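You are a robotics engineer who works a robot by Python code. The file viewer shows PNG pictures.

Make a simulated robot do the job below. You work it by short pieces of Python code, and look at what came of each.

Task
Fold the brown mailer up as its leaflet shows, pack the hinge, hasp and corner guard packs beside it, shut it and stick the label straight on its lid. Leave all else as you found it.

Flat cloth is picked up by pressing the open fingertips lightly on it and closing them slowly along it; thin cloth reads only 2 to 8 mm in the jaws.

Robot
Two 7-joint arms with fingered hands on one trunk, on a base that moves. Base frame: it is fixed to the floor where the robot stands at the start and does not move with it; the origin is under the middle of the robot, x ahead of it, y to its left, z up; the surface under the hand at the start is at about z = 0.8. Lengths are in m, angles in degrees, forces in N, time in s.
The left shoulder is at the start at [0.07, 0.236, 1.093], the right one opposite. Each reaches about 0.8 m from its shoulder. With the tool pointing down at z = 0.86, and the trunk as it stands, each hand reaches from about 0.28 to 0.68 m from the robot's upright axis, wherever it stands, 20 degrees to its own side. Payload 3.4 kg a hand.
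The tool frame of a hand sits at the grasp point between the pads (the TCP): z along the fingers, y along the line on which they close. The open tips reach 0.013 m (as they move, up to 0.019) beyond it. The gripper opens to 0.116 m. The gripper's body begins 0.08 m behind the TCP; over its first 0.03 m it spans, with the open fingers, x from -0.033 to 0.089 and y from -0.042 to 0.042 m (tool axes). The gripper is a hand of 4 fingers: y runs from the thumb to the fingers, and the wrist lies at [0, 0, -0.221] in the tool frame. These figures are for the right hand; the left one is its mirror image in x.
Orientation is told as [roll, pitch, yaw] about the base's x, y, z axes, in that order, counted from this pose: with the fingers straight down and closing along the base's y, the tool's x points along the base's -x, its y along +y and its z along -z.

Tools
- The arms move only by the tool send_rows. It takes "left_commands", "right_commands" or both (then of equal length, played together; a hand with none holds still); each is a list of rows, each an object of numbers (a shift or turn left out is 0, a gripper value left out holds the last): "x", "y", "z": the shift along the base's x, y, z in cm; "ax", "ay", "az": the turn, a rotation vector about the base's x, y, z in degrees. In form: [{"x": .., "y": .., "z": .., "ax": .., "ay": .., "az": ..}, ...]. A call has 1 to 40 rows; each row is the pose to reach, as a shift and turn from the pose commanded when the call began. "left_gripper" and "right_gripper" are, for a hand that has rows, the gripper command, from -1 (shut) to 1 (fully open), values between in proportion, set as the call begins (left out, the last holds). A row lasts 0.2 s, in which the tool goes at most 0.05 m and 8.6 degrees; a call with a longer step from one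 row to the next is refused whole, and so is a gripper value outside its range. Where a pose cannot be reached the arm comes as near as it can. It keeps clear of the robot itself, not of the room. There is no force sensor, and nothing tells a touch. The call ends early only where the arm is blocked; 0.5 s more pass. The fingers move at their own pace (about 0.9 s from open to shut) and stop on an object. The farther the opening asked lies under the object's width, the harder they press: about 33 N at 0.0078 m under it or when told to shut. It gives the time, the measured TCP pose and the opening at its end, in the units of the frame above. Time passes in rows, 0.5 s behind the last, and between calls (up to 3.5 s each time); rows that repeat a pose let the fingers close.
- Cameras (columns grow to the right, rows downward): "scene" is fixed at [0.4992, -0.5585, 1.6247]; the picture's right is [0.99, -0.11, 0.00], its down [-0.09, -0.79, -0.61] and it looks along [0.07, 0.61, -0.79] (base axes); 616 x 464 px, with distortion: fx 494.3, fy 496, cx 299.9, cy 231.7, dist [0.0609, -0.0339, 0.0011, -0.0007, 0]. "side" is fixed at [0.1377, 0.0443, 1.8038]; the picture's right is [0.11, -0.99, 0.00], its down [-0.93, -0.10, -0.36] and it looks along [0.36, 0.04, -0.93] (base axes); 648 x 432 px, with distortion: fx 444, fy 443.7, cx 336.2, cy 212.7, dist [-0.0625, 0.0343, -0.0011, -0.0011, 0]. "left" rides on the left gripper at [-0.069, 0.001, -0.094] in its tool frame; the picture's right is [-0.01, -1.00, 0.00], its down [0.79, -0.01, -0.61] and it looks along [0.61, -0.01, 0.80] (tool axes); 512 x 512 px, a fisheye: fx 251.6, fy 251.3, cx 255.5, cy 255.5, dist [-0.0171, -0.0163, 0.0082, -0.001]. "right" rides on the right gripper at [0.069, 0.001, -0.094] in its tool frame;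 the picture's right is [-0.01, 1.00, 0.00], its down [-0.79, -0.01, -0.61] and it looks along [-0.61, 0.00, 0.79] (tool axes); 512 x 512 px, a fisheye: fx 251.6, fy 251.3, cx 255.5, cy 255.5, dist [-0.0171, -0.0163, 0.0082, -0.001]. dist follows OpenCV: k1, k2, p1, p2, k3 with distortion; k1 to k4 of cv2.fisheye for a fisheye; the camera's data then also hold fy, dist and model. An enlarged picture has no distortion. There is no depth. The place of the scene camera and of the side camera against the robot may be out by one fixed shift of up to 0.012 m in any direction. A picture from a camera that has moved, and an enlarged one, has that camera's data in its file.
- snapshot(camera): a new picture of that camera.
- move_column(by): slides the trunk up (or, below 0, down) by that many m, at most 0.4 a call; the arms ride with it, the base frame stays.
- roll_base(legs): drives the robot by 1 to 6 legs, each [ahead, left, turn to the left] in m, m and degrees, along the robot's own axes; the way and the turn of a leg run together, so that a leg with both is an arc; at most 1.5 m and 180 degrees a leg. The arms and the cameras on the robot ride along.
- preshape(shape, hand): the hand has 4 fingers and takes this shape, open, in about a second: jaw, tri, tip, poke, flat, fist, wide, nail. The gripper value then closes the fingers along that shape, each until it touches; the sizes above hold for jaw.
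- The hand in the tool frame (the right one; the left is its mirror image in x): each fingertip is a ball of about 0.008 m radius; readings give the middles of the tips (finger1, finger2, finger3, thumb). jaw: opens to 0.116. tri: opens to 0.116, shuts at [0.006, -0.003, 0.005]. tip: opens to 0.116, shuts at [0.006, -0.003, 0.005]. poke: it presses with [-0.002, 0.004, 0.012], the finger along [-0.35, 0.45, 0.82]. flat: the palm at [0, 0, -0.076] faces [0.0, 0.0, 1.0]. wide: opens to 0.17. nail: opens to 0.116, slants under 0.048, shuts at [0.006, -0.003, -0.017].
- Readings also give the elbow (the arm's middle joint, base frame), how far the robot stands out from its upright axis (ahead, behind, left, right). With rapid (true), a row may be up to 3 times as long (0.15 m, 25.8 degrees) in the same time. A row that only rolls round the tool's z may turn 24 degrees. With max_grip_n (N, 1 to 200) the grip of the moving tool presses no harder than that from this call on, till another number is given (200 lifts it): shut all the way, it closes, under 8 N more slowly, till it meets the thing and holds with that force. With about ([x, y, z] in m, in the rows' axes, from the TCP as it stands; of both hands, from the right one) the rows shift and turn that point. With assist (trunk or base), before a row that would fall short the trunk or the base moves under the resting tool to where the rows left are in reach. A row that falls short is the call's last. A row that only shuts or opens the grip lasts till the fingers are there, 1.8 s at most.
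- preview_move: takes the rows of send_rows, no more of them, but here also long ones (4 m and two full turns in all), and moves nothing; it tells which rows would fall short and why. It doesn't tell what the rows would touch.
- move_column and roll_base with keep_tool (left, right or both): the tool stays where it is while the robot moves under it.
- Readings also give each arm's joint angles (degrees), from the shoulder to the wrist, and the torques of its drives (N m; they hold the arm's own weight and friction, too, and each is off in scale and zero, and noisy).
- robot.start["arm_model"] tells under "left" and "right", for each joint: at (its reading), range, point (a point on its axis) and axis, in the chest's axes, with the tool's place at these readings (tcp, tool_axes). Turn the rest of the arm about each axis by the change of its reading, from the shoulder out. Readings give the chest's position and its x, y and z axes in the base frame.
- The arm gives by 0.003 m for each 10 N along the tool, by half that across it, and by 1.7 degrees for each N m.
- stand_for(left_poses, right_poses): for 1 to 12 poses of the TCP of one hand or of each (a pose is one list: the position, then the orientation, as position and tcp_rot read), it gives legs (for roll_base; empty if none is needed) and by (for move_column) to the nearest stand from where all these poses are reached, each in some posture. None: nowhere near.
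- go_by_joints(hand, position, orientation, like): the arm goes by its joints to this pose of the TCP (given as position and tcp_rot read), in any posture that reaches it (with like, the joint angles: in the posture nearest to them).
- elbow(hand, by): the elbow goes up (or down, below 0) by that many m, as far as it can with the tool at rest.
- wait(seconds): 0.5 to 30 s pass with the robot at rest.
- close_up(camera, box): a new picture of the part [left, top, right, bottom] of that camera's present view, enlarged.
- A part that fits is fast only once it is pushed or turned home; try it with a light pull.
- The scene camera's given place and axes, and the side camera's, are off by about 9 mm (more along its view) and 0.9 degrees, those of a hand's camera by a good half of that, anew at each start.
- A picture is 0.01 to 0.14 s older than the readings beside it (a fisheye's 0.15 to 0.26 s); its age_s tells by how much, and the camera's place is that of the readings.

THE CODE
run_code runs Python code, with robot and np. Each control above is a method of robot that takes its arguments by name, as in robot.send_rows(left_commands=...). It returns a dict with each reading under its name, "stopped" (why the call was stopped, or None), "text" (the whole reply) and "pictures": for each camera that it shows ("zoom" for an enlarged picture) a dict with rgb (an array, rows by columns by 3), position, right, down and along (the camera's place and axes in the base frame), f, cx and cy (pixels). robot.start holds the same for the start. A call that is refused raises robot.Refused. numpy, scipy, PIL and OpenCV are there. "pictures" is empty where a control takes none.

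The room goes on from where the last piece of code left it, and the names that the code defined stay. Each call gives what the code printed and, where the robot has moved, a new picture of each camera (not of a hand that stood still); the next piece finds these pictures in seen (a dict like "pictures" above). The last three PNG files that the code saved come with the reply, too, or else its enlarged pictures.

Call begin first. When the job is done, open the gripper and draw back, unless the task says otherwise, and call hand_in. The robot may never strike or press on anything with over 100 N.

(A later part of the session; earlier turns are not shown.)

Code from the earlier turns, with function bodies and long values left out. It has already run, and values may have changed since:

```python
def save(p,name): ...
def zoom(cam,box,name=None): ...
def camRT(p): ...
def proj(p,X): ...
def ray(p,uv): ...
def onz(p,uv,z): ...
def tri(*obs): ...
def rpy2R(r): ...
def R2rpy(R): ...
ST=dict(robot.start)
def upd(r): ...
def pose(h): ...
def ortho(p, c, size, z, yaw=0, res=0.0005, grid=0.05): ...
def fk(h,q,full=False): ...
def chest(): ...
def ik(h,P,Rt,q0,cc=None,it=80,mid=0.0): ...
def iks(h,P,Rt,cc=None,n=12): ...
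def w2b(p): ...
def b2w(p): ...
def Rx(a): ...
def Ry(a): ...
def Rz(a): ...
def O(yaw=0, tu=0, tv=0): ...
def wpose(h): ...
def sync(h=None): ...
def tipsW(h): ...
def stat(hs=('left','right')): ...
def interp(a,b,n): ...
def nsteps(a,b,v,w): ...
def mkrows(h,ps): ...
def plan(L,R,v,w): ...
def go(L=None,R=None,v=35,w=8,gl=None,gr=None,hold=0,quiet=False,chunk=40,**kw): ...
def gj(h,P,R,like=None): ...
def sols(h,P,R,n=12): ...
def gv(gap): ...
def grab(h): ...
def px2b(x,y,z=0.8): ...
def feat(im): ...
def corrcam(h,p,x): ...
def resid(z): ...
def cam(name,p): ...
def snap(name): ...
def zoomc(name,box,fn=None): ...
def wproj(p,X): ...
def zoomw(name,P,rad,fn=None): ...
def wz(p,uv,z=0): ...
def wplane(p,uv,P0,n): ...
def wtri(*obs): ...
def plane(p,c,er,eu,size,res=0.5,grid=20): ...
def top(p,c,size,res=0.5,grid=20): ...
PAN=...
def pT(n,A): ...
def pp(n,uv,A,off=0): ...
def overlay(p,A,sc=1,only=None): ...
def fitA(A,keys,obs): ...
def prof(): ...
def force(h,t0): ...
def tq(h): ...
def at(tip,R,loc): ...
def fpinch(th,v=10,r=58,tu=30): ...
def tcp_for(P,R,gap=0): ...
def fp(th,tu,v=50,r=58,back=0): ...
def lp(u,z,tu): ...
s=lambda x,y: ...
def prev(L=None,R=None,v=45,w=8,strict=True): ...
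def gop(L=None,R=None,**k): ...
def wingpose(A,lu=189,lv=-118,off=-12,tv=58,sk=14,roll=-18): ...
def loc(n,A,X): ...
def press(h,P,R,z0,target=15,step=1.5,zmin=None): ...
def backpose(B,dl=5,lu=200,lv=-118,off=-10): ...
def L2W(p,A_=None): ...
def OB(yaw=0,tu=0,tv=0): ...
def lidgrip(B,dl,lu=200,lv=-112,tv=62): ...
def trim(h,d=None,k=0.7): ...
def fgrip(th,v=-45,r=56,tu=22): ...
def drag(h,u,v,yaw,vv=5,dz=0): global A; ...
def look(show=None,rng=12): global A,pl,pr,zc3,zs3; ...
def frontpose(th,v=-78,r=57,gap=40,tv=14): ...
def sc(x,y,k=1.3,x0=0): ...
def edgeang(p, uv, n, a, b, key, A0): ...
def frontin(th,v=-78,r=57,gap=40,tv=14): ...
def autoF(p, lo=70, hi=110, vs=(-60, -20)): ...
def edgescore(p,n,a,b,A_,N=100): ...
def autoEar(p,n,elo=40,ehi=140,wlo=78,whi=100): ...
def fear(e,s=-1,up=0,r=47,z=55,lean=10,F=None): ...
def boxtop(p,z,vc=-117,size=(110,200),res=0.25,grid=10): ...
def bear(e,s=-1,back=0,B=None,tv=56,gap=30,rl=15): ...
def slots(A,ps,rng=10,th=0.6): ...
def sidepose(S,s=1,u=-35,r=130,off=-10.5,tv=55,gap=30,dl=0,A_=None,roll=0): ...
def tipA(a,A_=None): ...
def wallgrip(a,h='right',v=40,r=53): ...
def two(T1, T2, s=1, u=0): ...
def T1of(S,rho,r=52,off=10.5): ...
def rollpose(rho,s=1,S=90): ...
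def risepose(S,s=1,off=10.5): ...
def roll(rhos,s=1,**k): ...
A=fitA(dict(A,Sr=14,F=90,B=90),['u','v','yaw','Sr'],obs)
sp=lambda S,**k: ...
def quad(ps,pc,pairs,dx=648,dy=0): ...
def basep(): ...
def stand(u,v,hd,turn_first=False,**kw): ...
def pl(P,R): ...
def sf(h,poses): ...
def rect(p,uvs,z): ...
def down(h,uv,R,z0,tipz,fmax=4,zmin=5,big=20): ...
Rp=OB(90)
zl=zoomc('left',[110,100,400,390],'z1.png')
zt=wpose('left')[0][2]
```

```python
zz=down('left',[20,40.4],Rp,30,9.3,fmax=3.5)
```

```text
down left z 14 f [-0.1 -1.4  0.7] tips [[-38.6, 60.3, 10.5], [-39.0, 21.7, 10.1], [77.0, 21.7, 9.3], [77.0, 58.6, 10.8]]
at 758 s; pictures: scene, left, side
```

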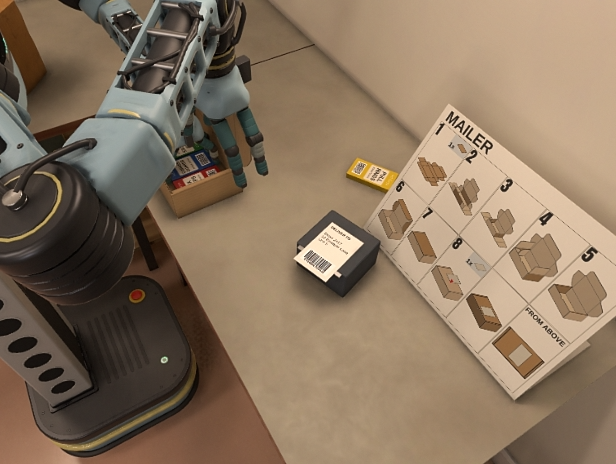

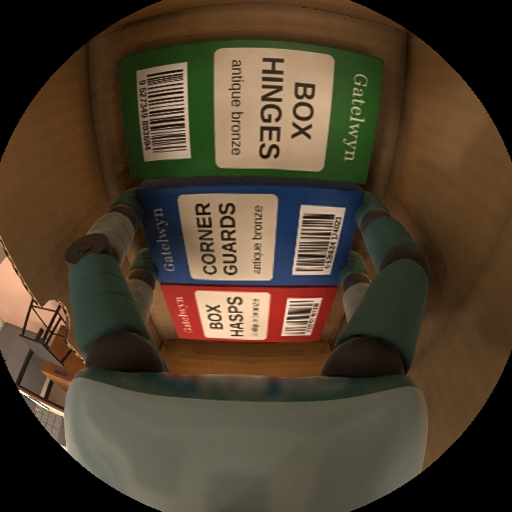

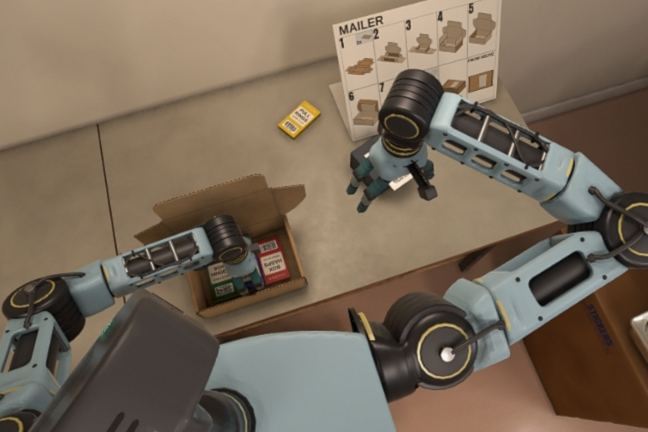

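```python
go(L=([19.2,40.4,14],Rp),quiet=True)
go(gl=gv(115),hold=4); print(tipsW('left').round(1))
go(L=([18.5,40.4,36],Rp),v=6,hold=1); print(tipsW('left').round(1))
g=ST['left_finger_gap']
pr=snap('left'); save(pr,'z2.png')
if g>0.113:
    go(gl=gv(90),hold=2,quiet=True)
    go(L=([12,60,130],Rp),v=20,hold=1)
    zl=zoomc('left',[130,60,390,320],'z1.png')
```

```text
left P [19.7 41.  15.8] dP [0.5 0.6 1.8] dR [-0.2 -0.1  0.1] gap 0.1136 q [ 54  18 -95  92  54 -77 -99] elb [-48. 330. 322.]
[[-43.5  60.2  11.4]
 [-44.3  21.9  10.8]
 [ 82.6  21.8   9.3]
 [ 82.7  58.6  11.5]]
left P [19.  40.8 35.7] dP [ 0.5  0.4 -0.3] dR [-0.1  0.   0.1] gap 0.1152 q [ 55  19 -93  96  55 -79 -98] elb [-45. 338. 328.]
[[-46.3  60.   30.6]
 [-46.   22.   32.2]
 [ 84.2  20.9  30.3]
 [ 83.8  59.   30.8]]
left P [ 11.1  58.6 129.5] dP [-0.9 -1.4 -0.5] dR [-0.2 -0.1  0.1] gap 0.0895 q [ 62  25 -88 112  63 -89 -93] elb [-34. 362. 367.]
at 764 s; pictures: scene, left, side, z2.png, z1.png
```

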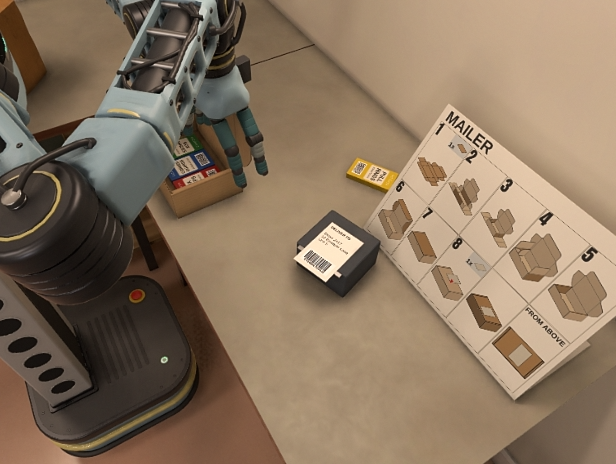

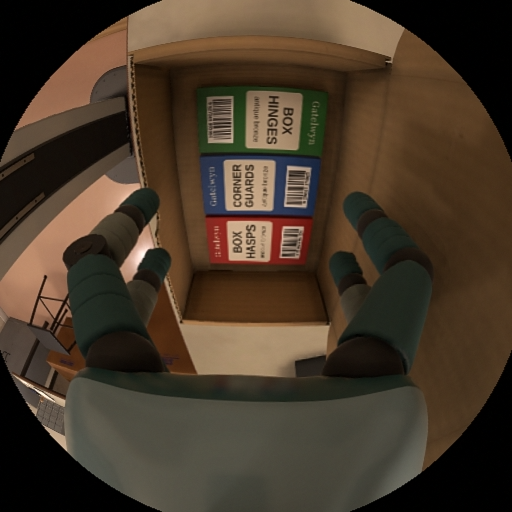

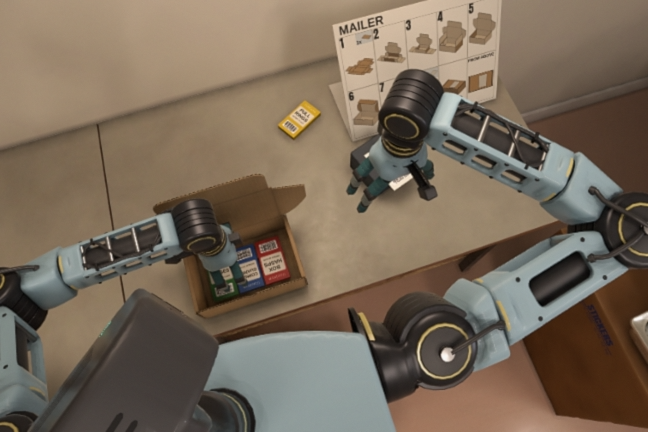

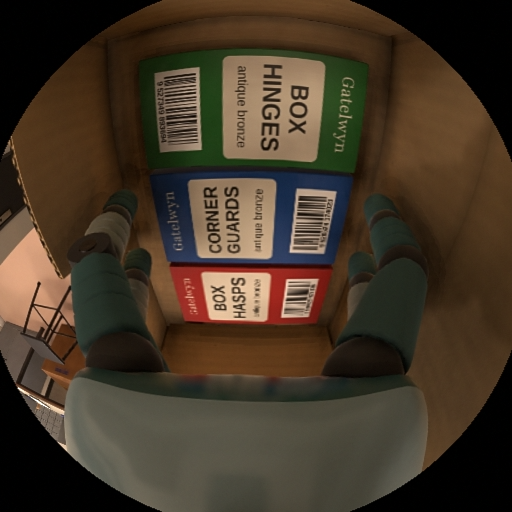

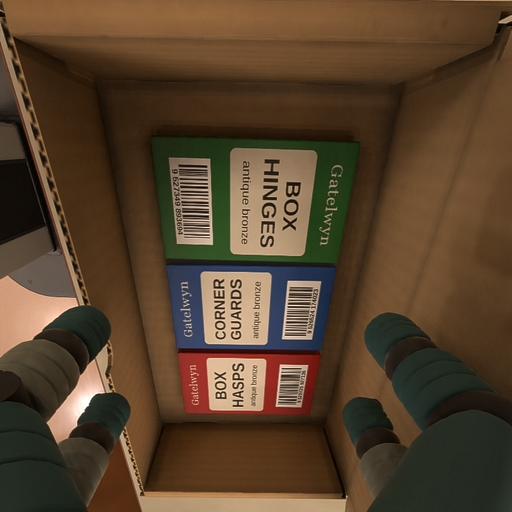

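```python
gop(L=[([0,150,140],Rp),([-10,300,170],O(110,0,-15)),([10,340,200],O(180,0,-30))],R=[([0,-300,300],O(0)),([10,-300,200],O(0,0,30))],v=35)
zs=zoomw('scene',[40,40,140],210); zd=zoomw('side',[50,40,140],210)
save(overlay(zs,A,2),'z1.png'); save(overlay(zd,A,2),'z2.png')
print(PAN['Wl'],PAN['Wr'],PAN['T'],PAN['lid'],PAN['F'],sep='\n')
```

```text
left P [ 10.2 340.5 200.1] dP [0.2 0.5 0.1] dR [-0.   0.1  0. ] gap 0.0895 q [ 56  97 -76 120 114 -61 -77] elb [-263.  552.  494.]
right P [  10.6 -300.7  199. ] dP [ 0.6 -0.7 -1. ] dR [-0.2 -0.1 -0.2] gap 0.116 q [  97   96 -113  113  114  -68  -82] elb [-281. -470.  474.]
('lid', (0, 109), (0, 1), [(152, 109), (154, 121), (166, 140), (190, 160), (215, 174), (268, 174), (290, 109)])
('lid', (0, -109), (0, -1), [(152, -109), (154, -121), (166, -140), (190, -160), (215, -174), (268, -174), (290, -109)])
('lid', (297, 0), (1, 0), [(297, -104), (348, -104), (361, -99), (366, -86), (366, 86), (361, 99), (348, 104), (297, 104)])
('B', (150, 0), (1, 0), [(150, -109), (297, -109), (297, 109), (150, 109)])
('base', (-76, 0), (-1, 0), [(-76, -116), (-151, -116), (-151, -11), (-140, 0), (-151, 11), (-151, 116), (-76, 116)])
at 769 s; pictures: scene, right, left, side, z1.png, z2.png
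```

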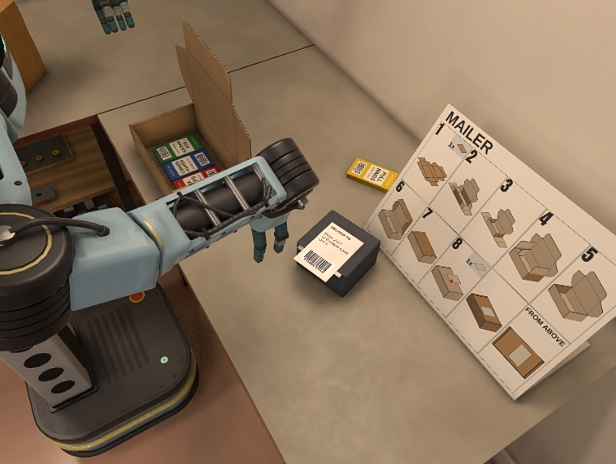

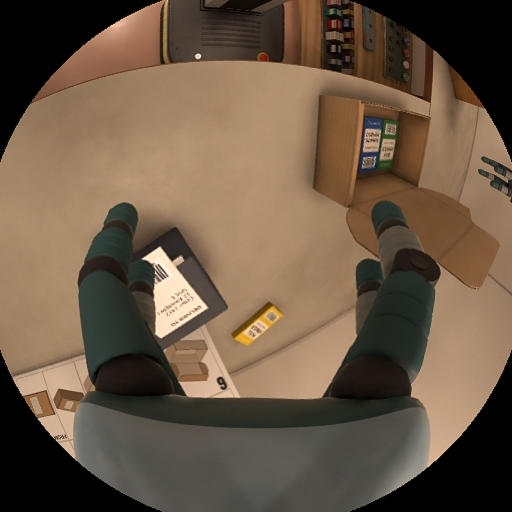

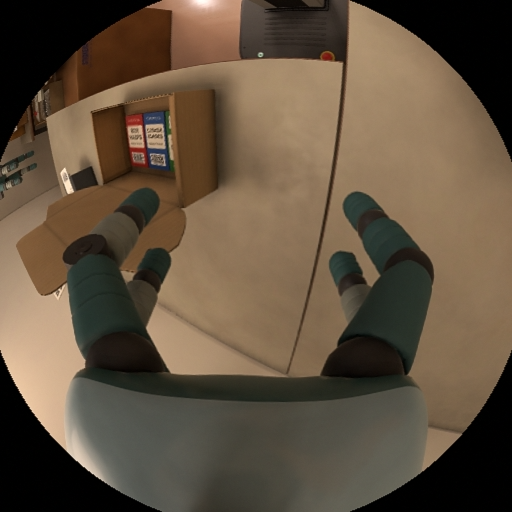

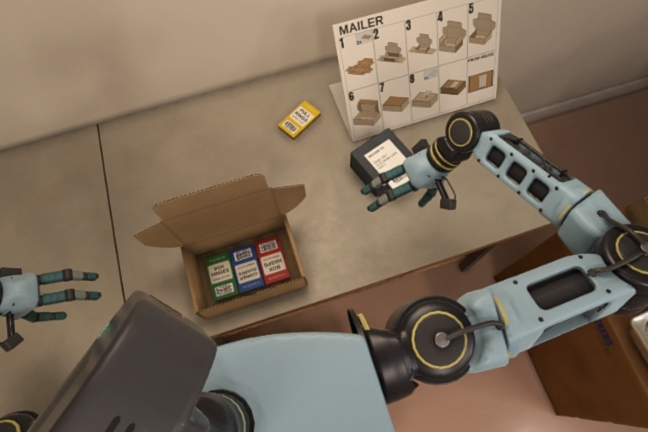

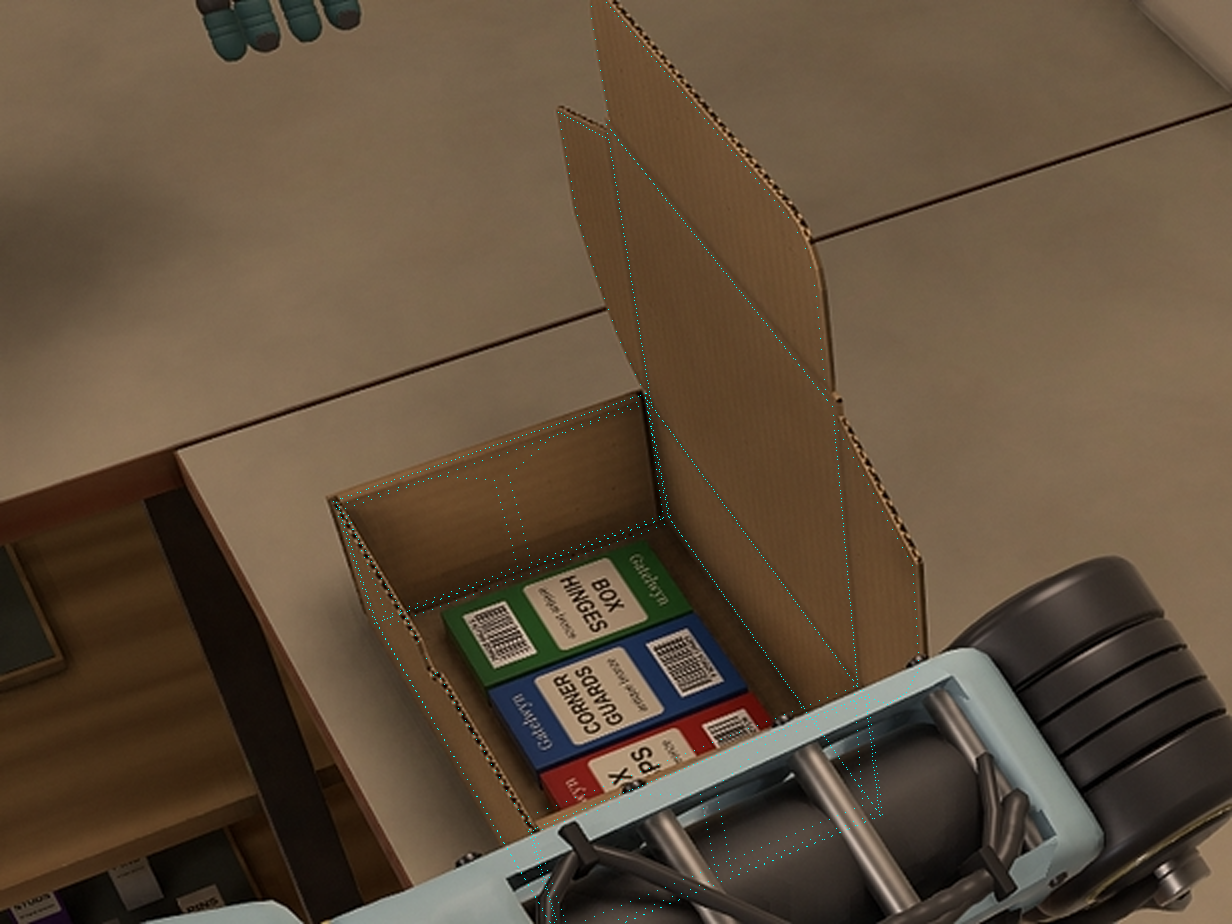

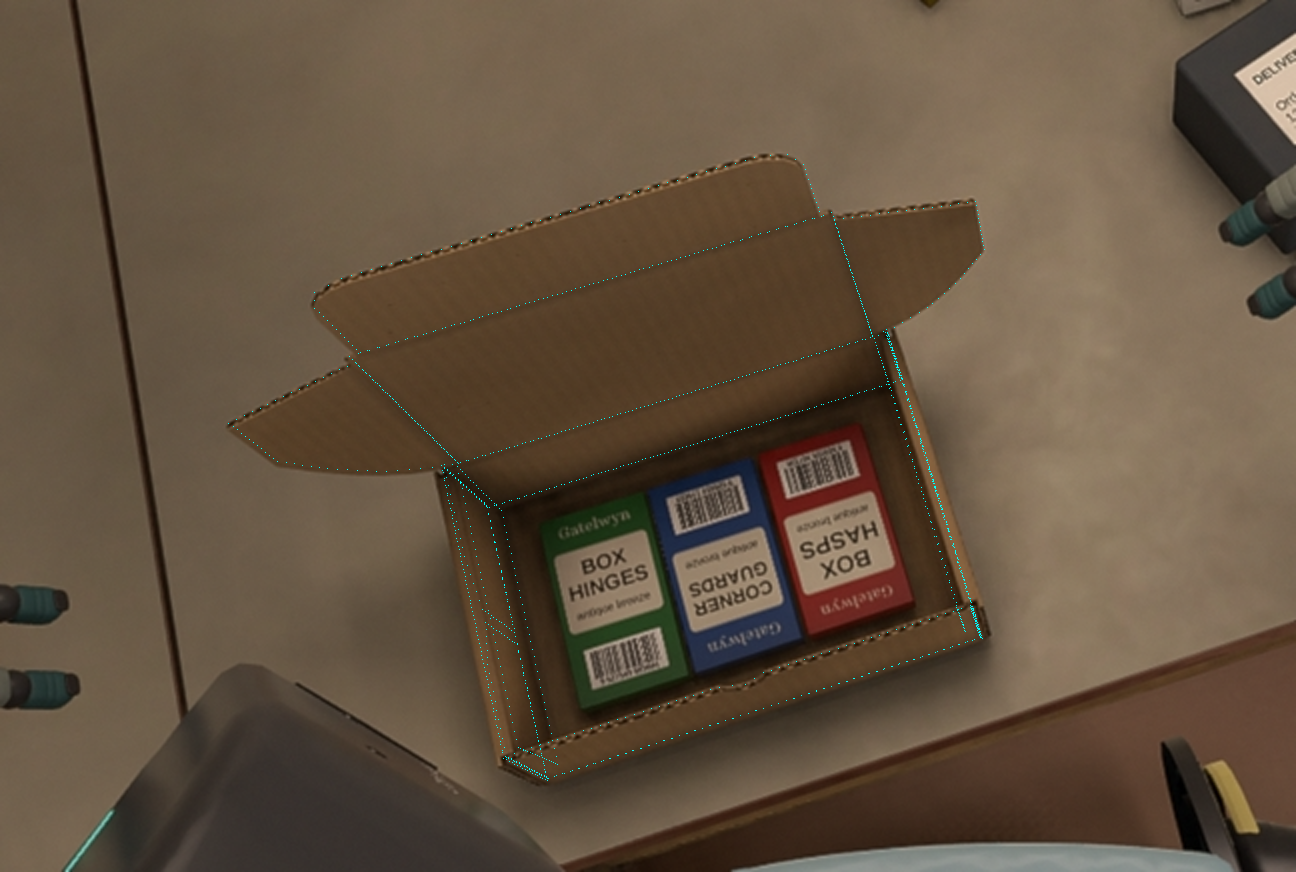

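```python
TIPS0=np.array([[19,8,5],[-19,8,5],[-19,-8,5],[19,-8,5]],float)
def wingpush(sg,phi,d=47,s=92,extra=0,tilt=62,A_=None):
    B=dict(A_ or A); n='Wl' if sg>0 else 'Wr'; B[n]=phi
    a=-20+35*np.clip(phi,0,122)/122
    R=Rz(B['yaw']+sg*a)@O(270,0,-sg*tilt)
    Rw,t=pT(n,B); q=(TIPS0@R.T)@Rw
    m=q.mean(0); P=np.array([150+s-m[0],sg*(109+d)-m[1],-11.2-extra-q[:,2].max()])
    return Rw@P+t,R
def lidhold(v,d=8,lag=0,A_=None,yaw=90):
    B=dict(A_ or A); ang=B['B']+B['lid']+B['T']-90-lag
    R=Rz(B['yaw'])@O(yaw,ang,0)
    return at(pp('T',(297+d,v),B,-1.35),R,[0,0,5])
Hh=lidhold(45); print(Hh[0].round(1))
up=lambda pz,dz:(pz[0]+np.array([0,0,dz]),pz[1])
print(prev(R=[([10,-280,330],O(45)),([60,-100,335],O(90)),up(Hh,85),Hh],strict=False))
for ph in (0,30,60,90,122): print(ph,wingpush(1,ph)[0].round())
pre=wingpush(1,0,extra=25)
print(prev(L=[([80,350,200],O(230,0,-45)),(pre[0]+np.array([15,60,10]),pre[1]),pre]+[wingpush(1,p) for p in range(0,126,10)],strict=False))
```

```text
[ 99.3  85.  233.9]
True
0 [120. 200. 168.]
30 [ 94. 206. 168.]
60 [ 68. 197. 169.]
90 [ 49. 174. 170.]
122 [ 44. 147. 170.]
True
at 769 s; pictures: scene, side
```

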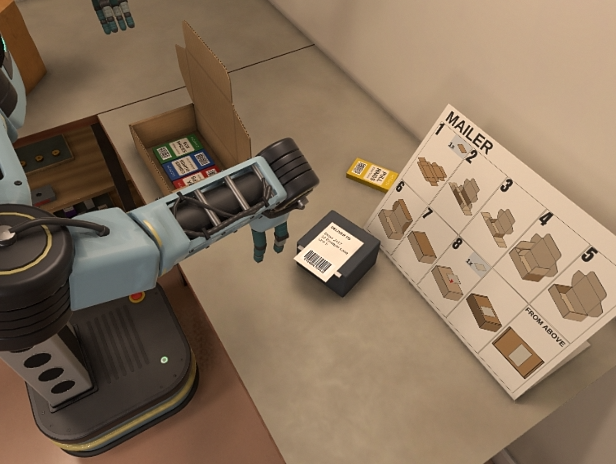

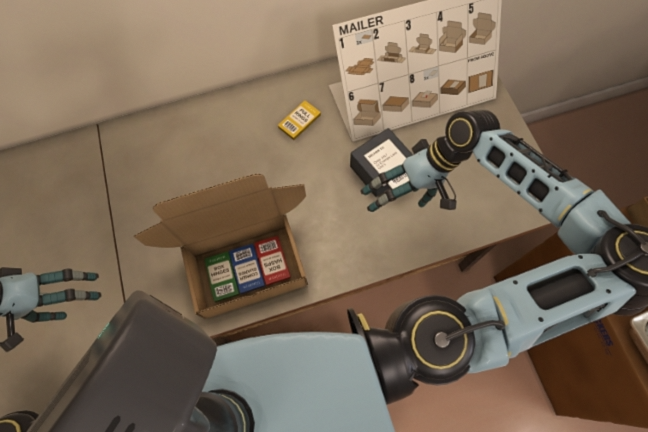

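```python
go(R=[([10,-280,330],O(45)),([60,-100,335],O(90)),up(Hh,85)],gr=gv(50),gl=None,v=35,hold=2,max_grip_n=200)
pr=snap('right'); save(overlay(pr,A,2),'z1.png')
```

```text
right P [101.8  84.8 320.4] dP [ 2.5 -0.2  1.5] dR [0.2 0.1 0.1] gap 0.0494 q [ 105    6  -97   83  106  -87 -106] elb [  -7. -201.  547.]
at 774 s; pictures: scene, right, side, z1.png
```

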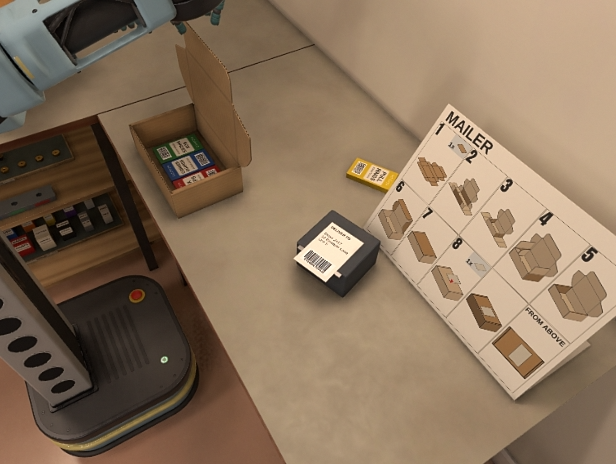

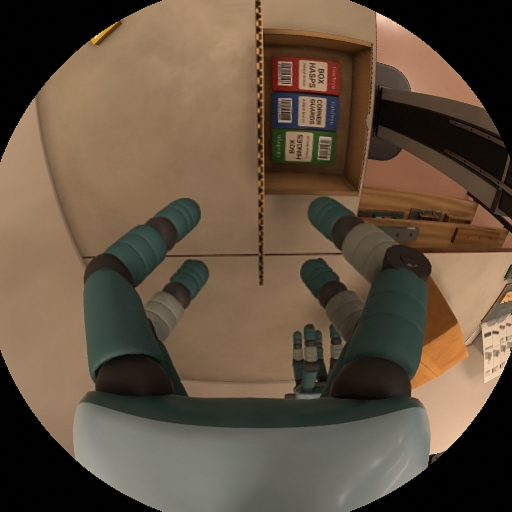

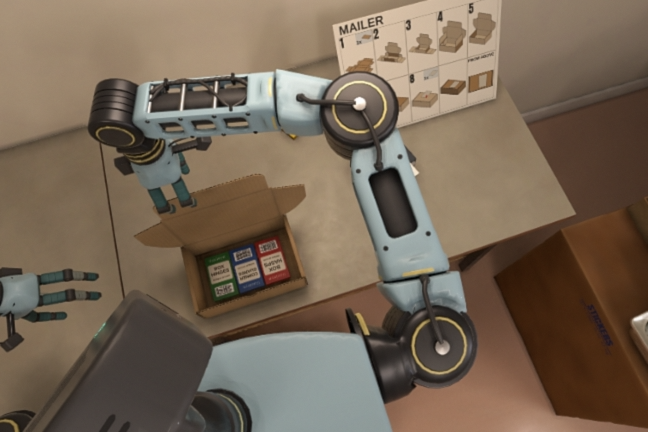

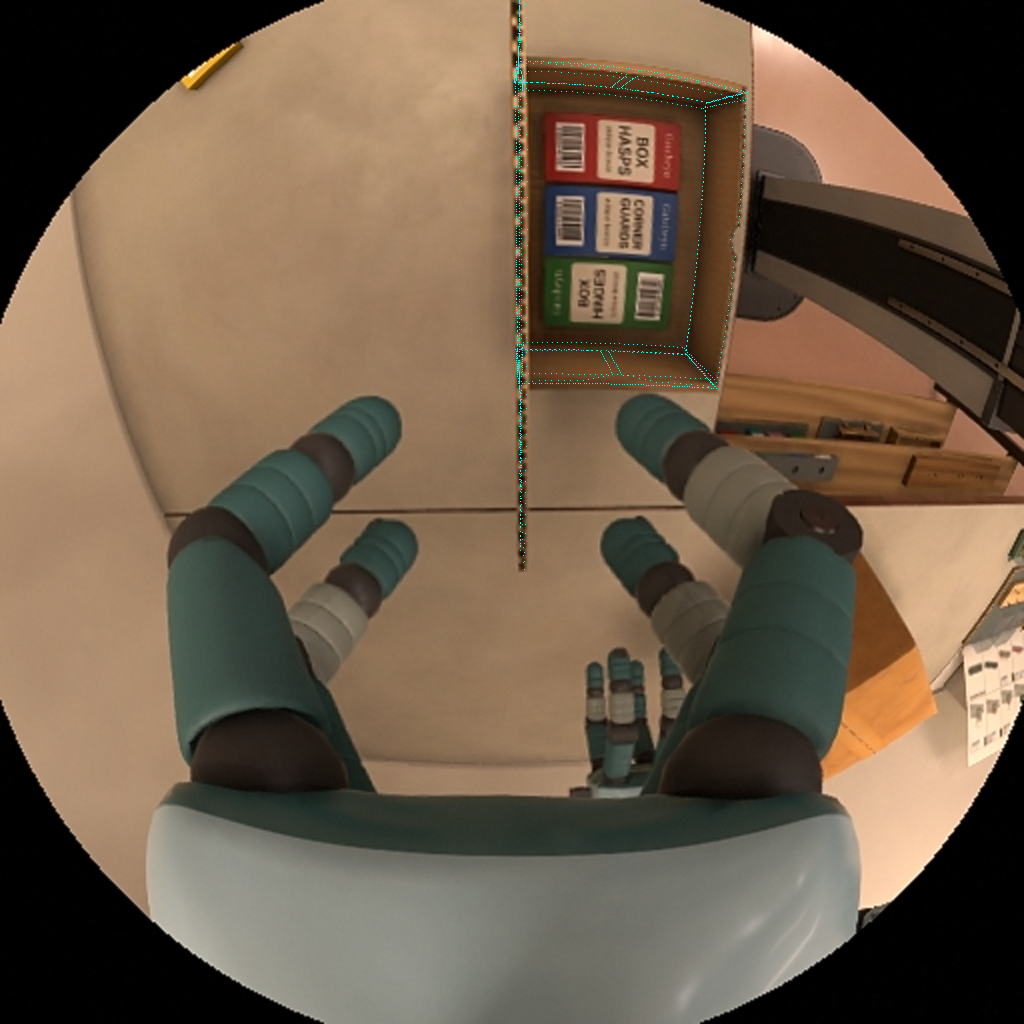

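```python
Hh=(Hh[0]+np.array([-1,0,0]),Hh[1])
go(R=Hh,v=20,hold=1)
go(gr=gv(10),hold=2,quiet=True)
go(gr=-1,hold=4,max_grip_n=25); t0=tq('right')
go(R=up(Hh,-2.5),hold=1); print(force('right',t0).round(1), tipsW('right').round(1))
go(L=[([80,350,200],O(230,0,-45)),(pre[0]+np.array([15,60,10]),pre[1])],gl=-1,quiet=True)
go(L=pre,v=15,hold=1)
zd=zoomw('side',[80,130,170],170); save(overlay(zd,A,2),'z2.png')
```

```text
right P [ 96.8  86.  235. ] dP [-1.6  1.   1.1] dR [0.1 0.1 0.1] gap 0.0494 q [  98    6 -103   85  100  -79 -104] elb [  -0. -202.  515.]
right P [ 96.8  85.9 234.6] dP [-1.5  0.9  0.7] dR [0.2 0.1 0.1] gap 0.0123 q [  98    6 -103   85  100  -78 -104] elb [  -1. -203.  513.]
right P [ 98.6  86.1 234.1] dP [0.2 1.1 2.7] dR [ 0.2 -0.1 -0. ] gap 0.0124 q [  98    6 -103   85  100  -78 -104] elb [  -4. -199.  512.]
[-0.6 -3.3  7.2] [[ 92.8  67.3 233.3]
 [ 92.4 105.6 233.4]
 [105.2 105.5 233.5]
 [105.9  67.2 233.4]]
left P [147.5 201.4 168. ] dP [2.  1.4 0.9] dR [ 0.1  0.1 -0.1] gap 0.0002 q [ 62  43 -82  58 141 -84 -20] elb [-67. 439. 384.]
at 784 s; pictures: scene, right, left, side, z2.png
```

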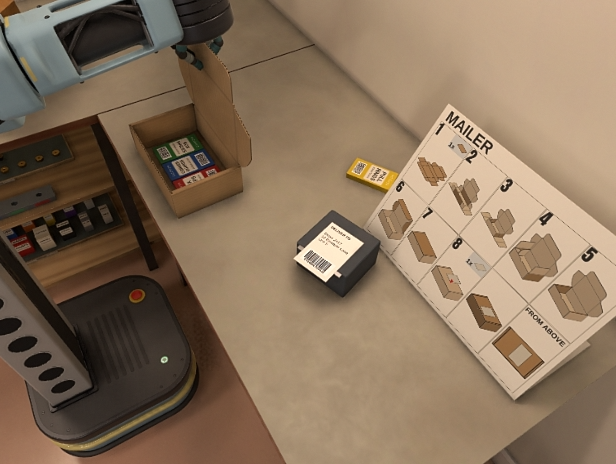

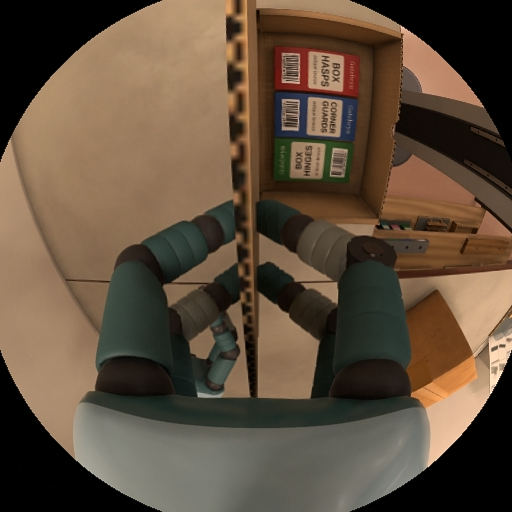

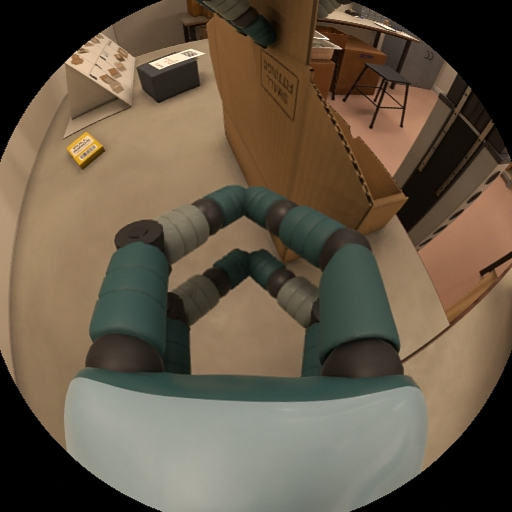

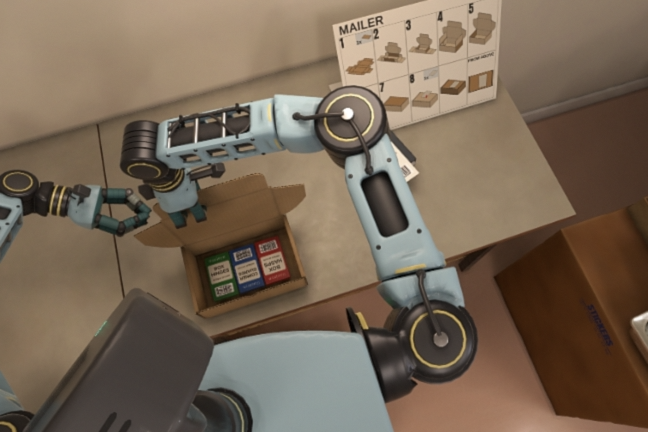

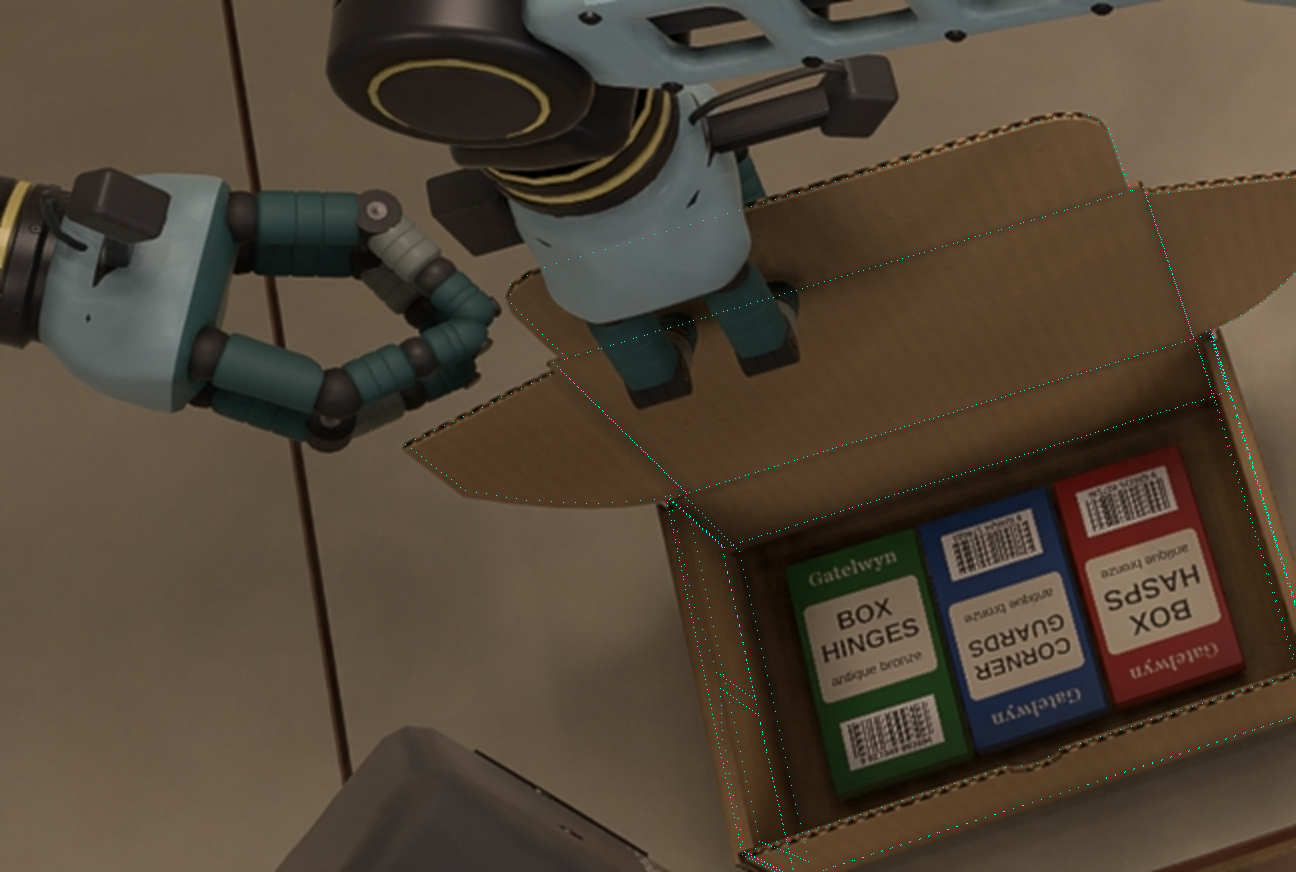

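```python
tl0=tq('left')
for ph in (0,20,40,60):
    go(L=[wingpush(1,p) for p in np.linspace(max(ph-15,0),ph,4)],v=8,quiet=True); print(ph,force('left',tl0).round(1),force('right',t0).round(1))
B=dict(A); B['Wl']=60
zd=zoomw('side',[60,90,150],190); save(overlay(zd,B,2),'z2.png')
```

```text
0 [ 1.2 -0.7  0.4] [-0.9 -2.3  6.2]
20 [ 4.8 -3.4 -0.2] [-1.4 -1.8  6. ]
40 [ 6.5 -4.2  0.2] [-1.7 -1.9  6.5]
60 [ 9.3 -4.8 -0.9] [-2.3 -1.8  7.2]
at 790 s; pictures: scene, left, side, z2.png
```

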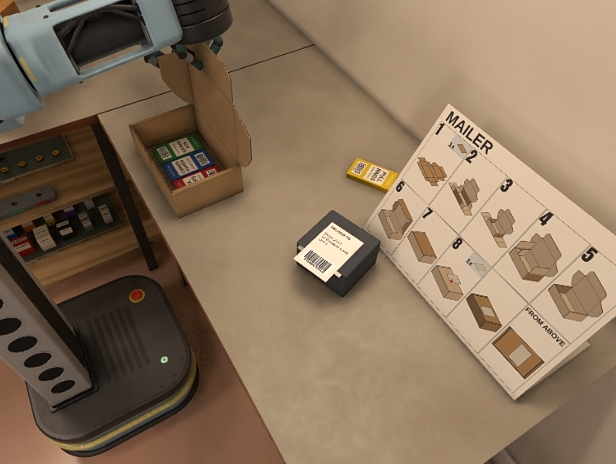

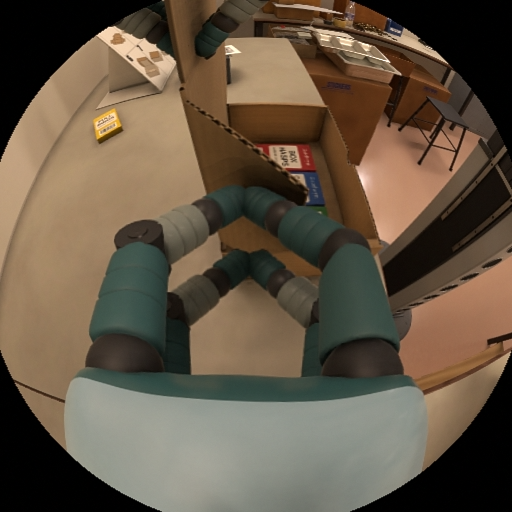

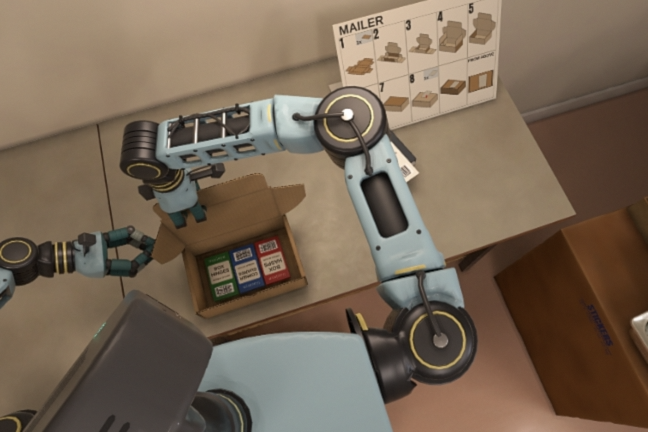

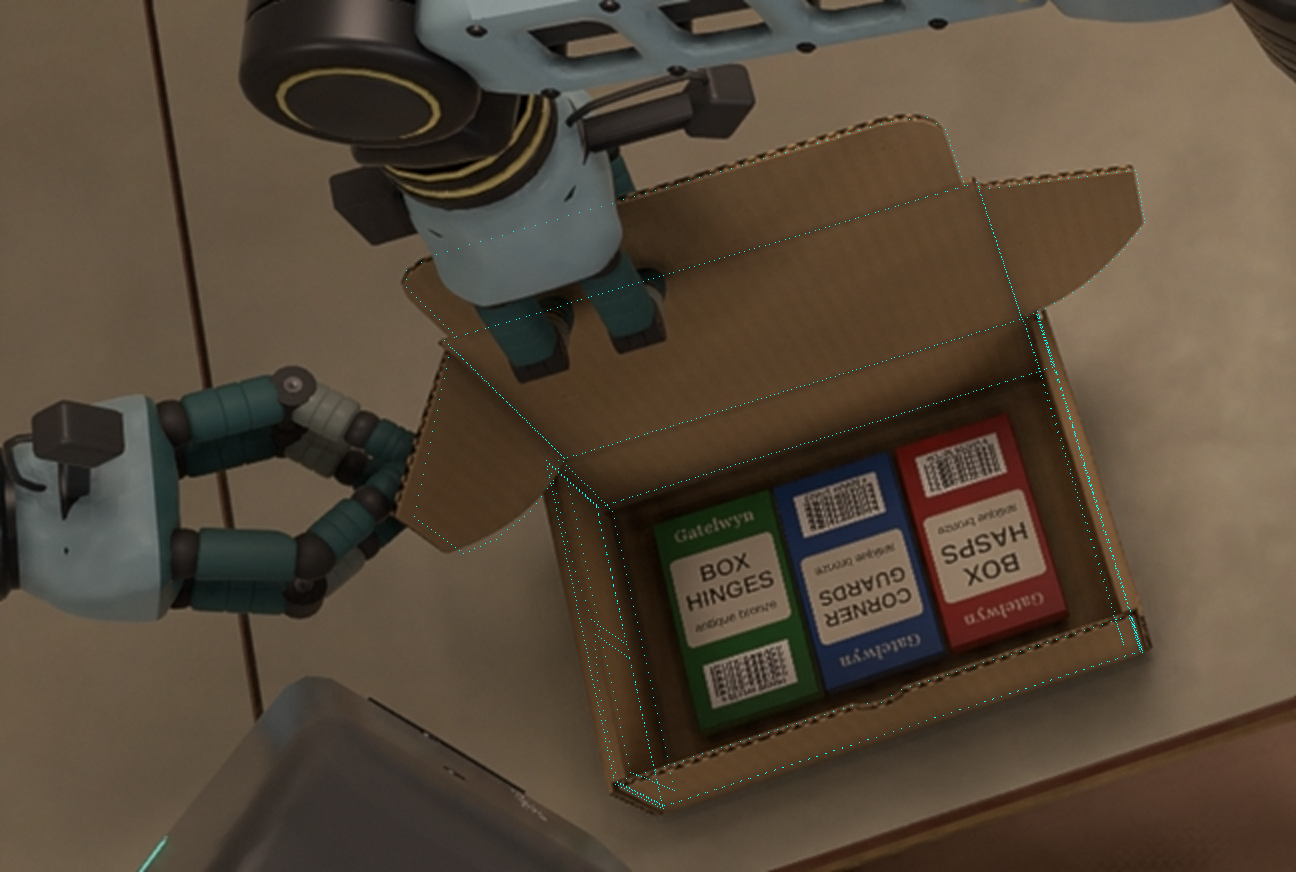

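```python
go(L=[wingpush(1,p) for p in np.linspace(65,118,10)],v=8,hold=1)
B=dict(A); B['Wl']=118
zd=zoomw('side',[60,120,150],130); z_a=zd; save(overlay(zd,B,2),'z1.png')
go(L=[wingpush(1,p) for p in np.linspace(110,60,6)]+[wingpush(1,60,extra=15)],v=10,hold=1,quiet=True)
B['Wl']=85
zd=zoomw('side',[60,120,150],130); save(overlay(zd,B,2),'z2.png')
```

```text
left P [ 42.5 152.6 170.9] dP [-1.4  2.1  1.2] dR [-0.3  0.2 -0.1] gap 0.0002 q [ 44  76 -83 120 139 -23   0] elb [-192.  535.  417.]
at 794 s; pictures: scene, left, side, z1.png, z2.png
```

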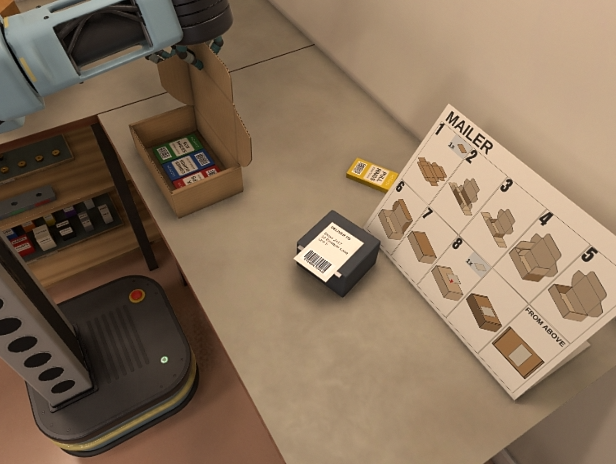

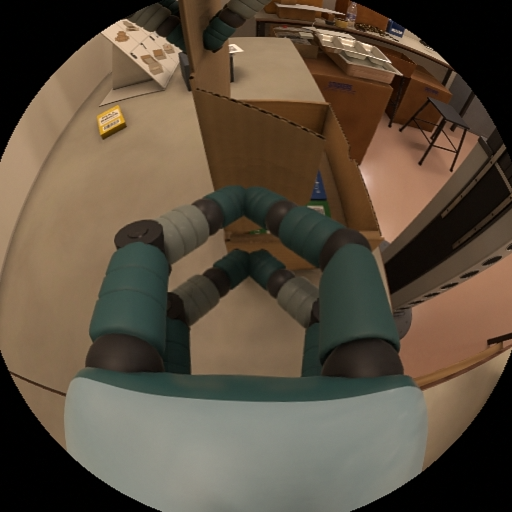

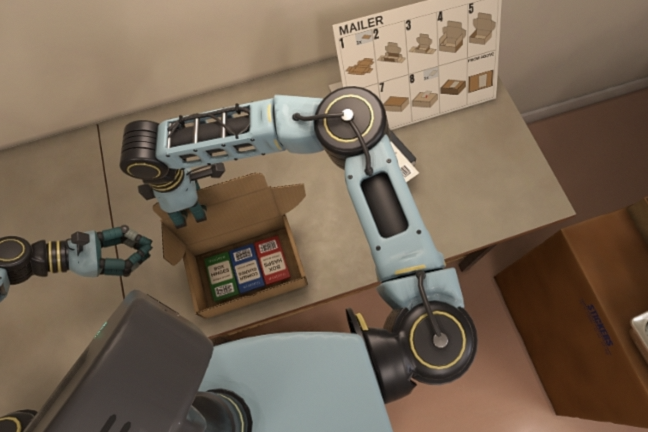

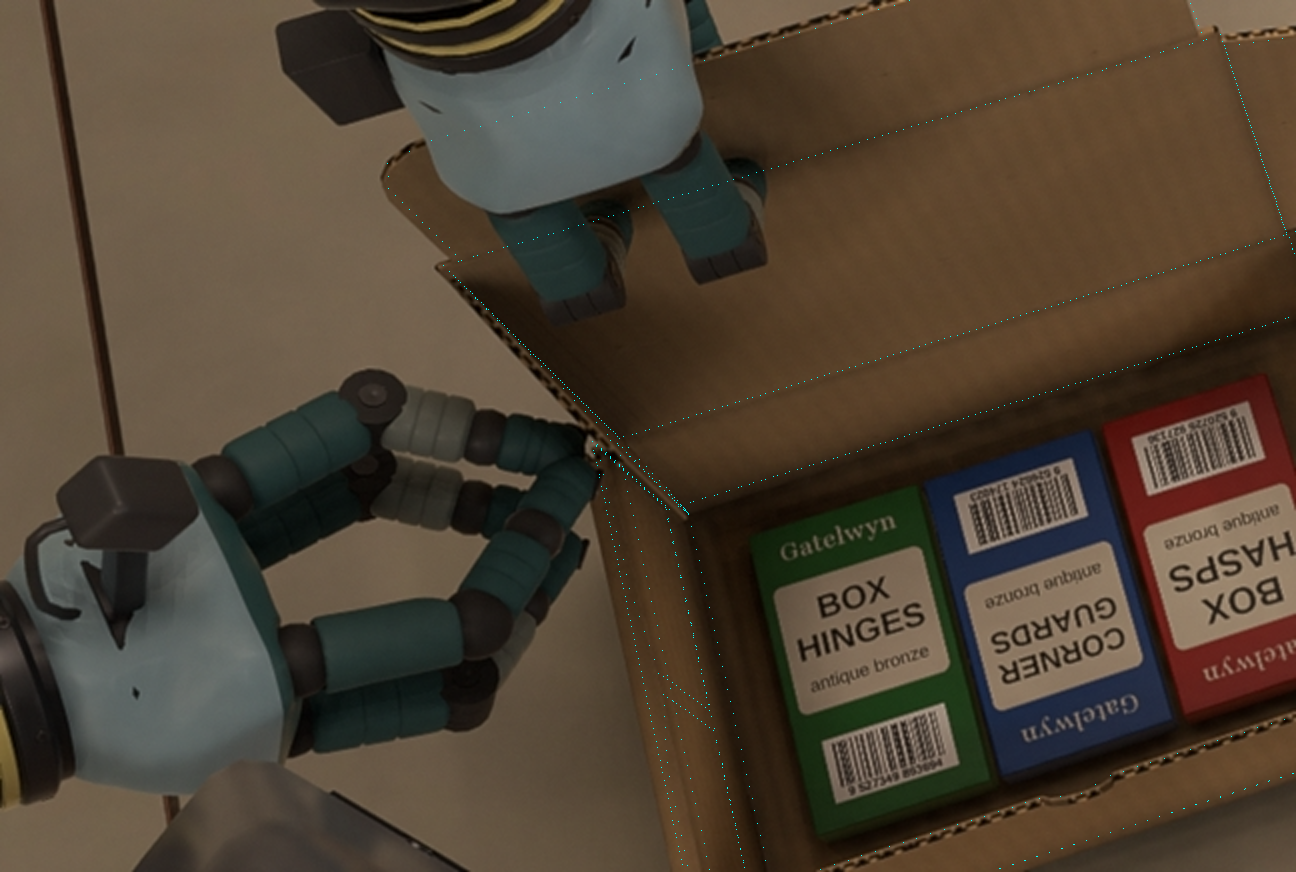

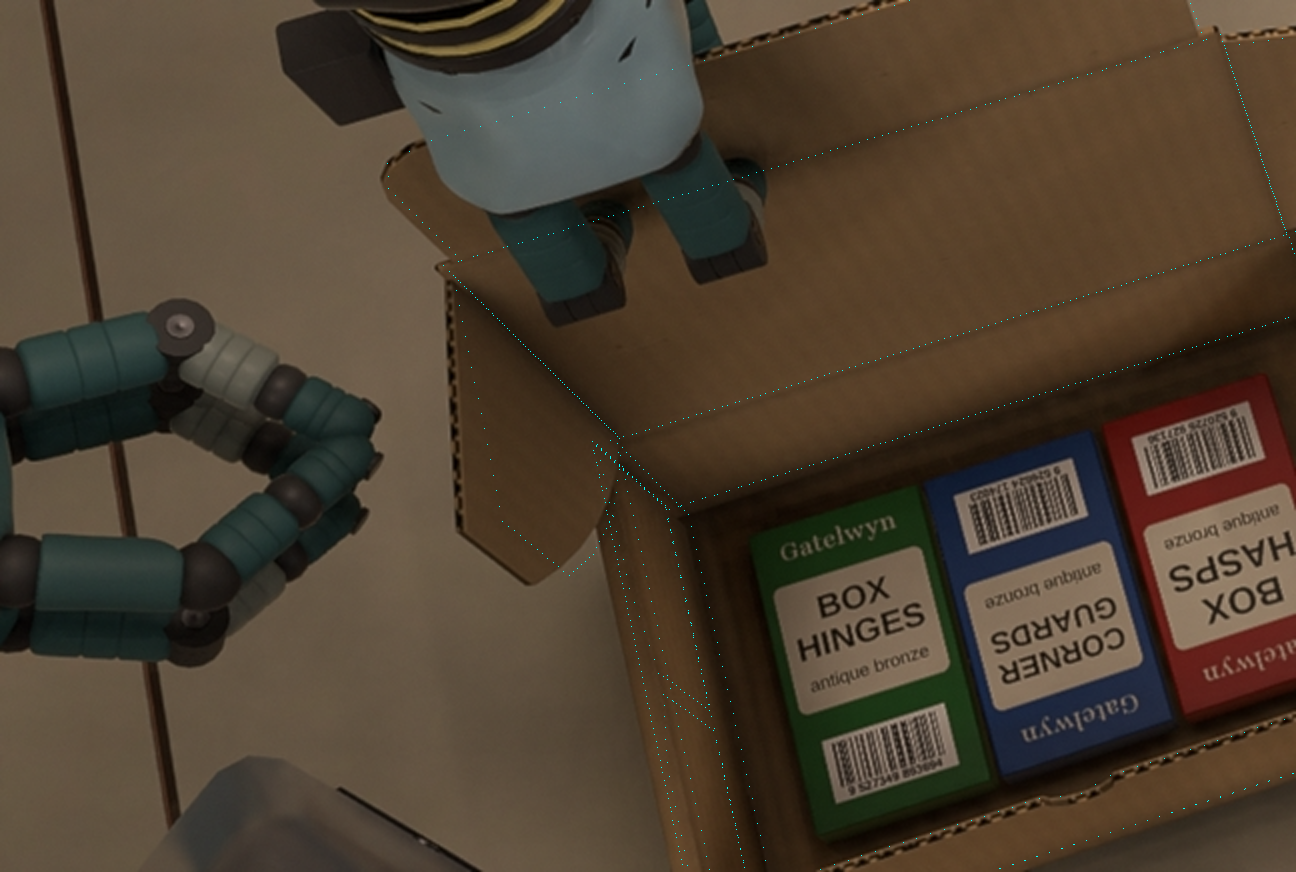

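```python
B=dict(A); B['Wl']=110
print(edgeang(z_a,np.array([586,430])/2,'Wl',(290,109),(268,174),'Wl',B))
B['Wl']=80
print(edgeang(zd,np.array([459,524])/2,'Wl',(290,109),(268,174),'Wl',B), edgeang(zd,np.array([455,400])/2,'Wl',(290,109),(268,174),'Wl',B))
print(loc('lid',A,wplane(zd,np.array([450,284])/2,pp('lid',(290,109),A),[0,0,1])))
```

```text
115.9
75.9 76.8
[289.9 110.1   2.6]
at 794 s; pictures: none, as the robot has not moved
```

```python
gop(L=[wingpush(1,p,d=49) for p in np.linspace(70,134,11)],v=8,hold=1)
B=dict(A); B['Wl']=132
z_a=zoomw('side',[60,120,150],130); save(overlay(z_a,B,2),'z1.png')
go(L=[wingpush(1,p) for p in np.linspace(125,70,6)]+[wingpush(1,70,extra=15)],v=10,hold=1,quiet=True)
B['Wl']=90
zd=zoomw('side',[60,120,150],130); save(overlay(zd,B,2),'z2.png')
```

```text
left P [ 43.4 136.6 170.2] dP [-1.1  0.9  0.6] dR [-0.1  0.  -0.2] gap 0.0002 q [ 48  74 -87 121 135 -19   5] elb [-183.  532.  416.]
at 800 s; pictures: scene, left, side, z1.png, z2.png
```

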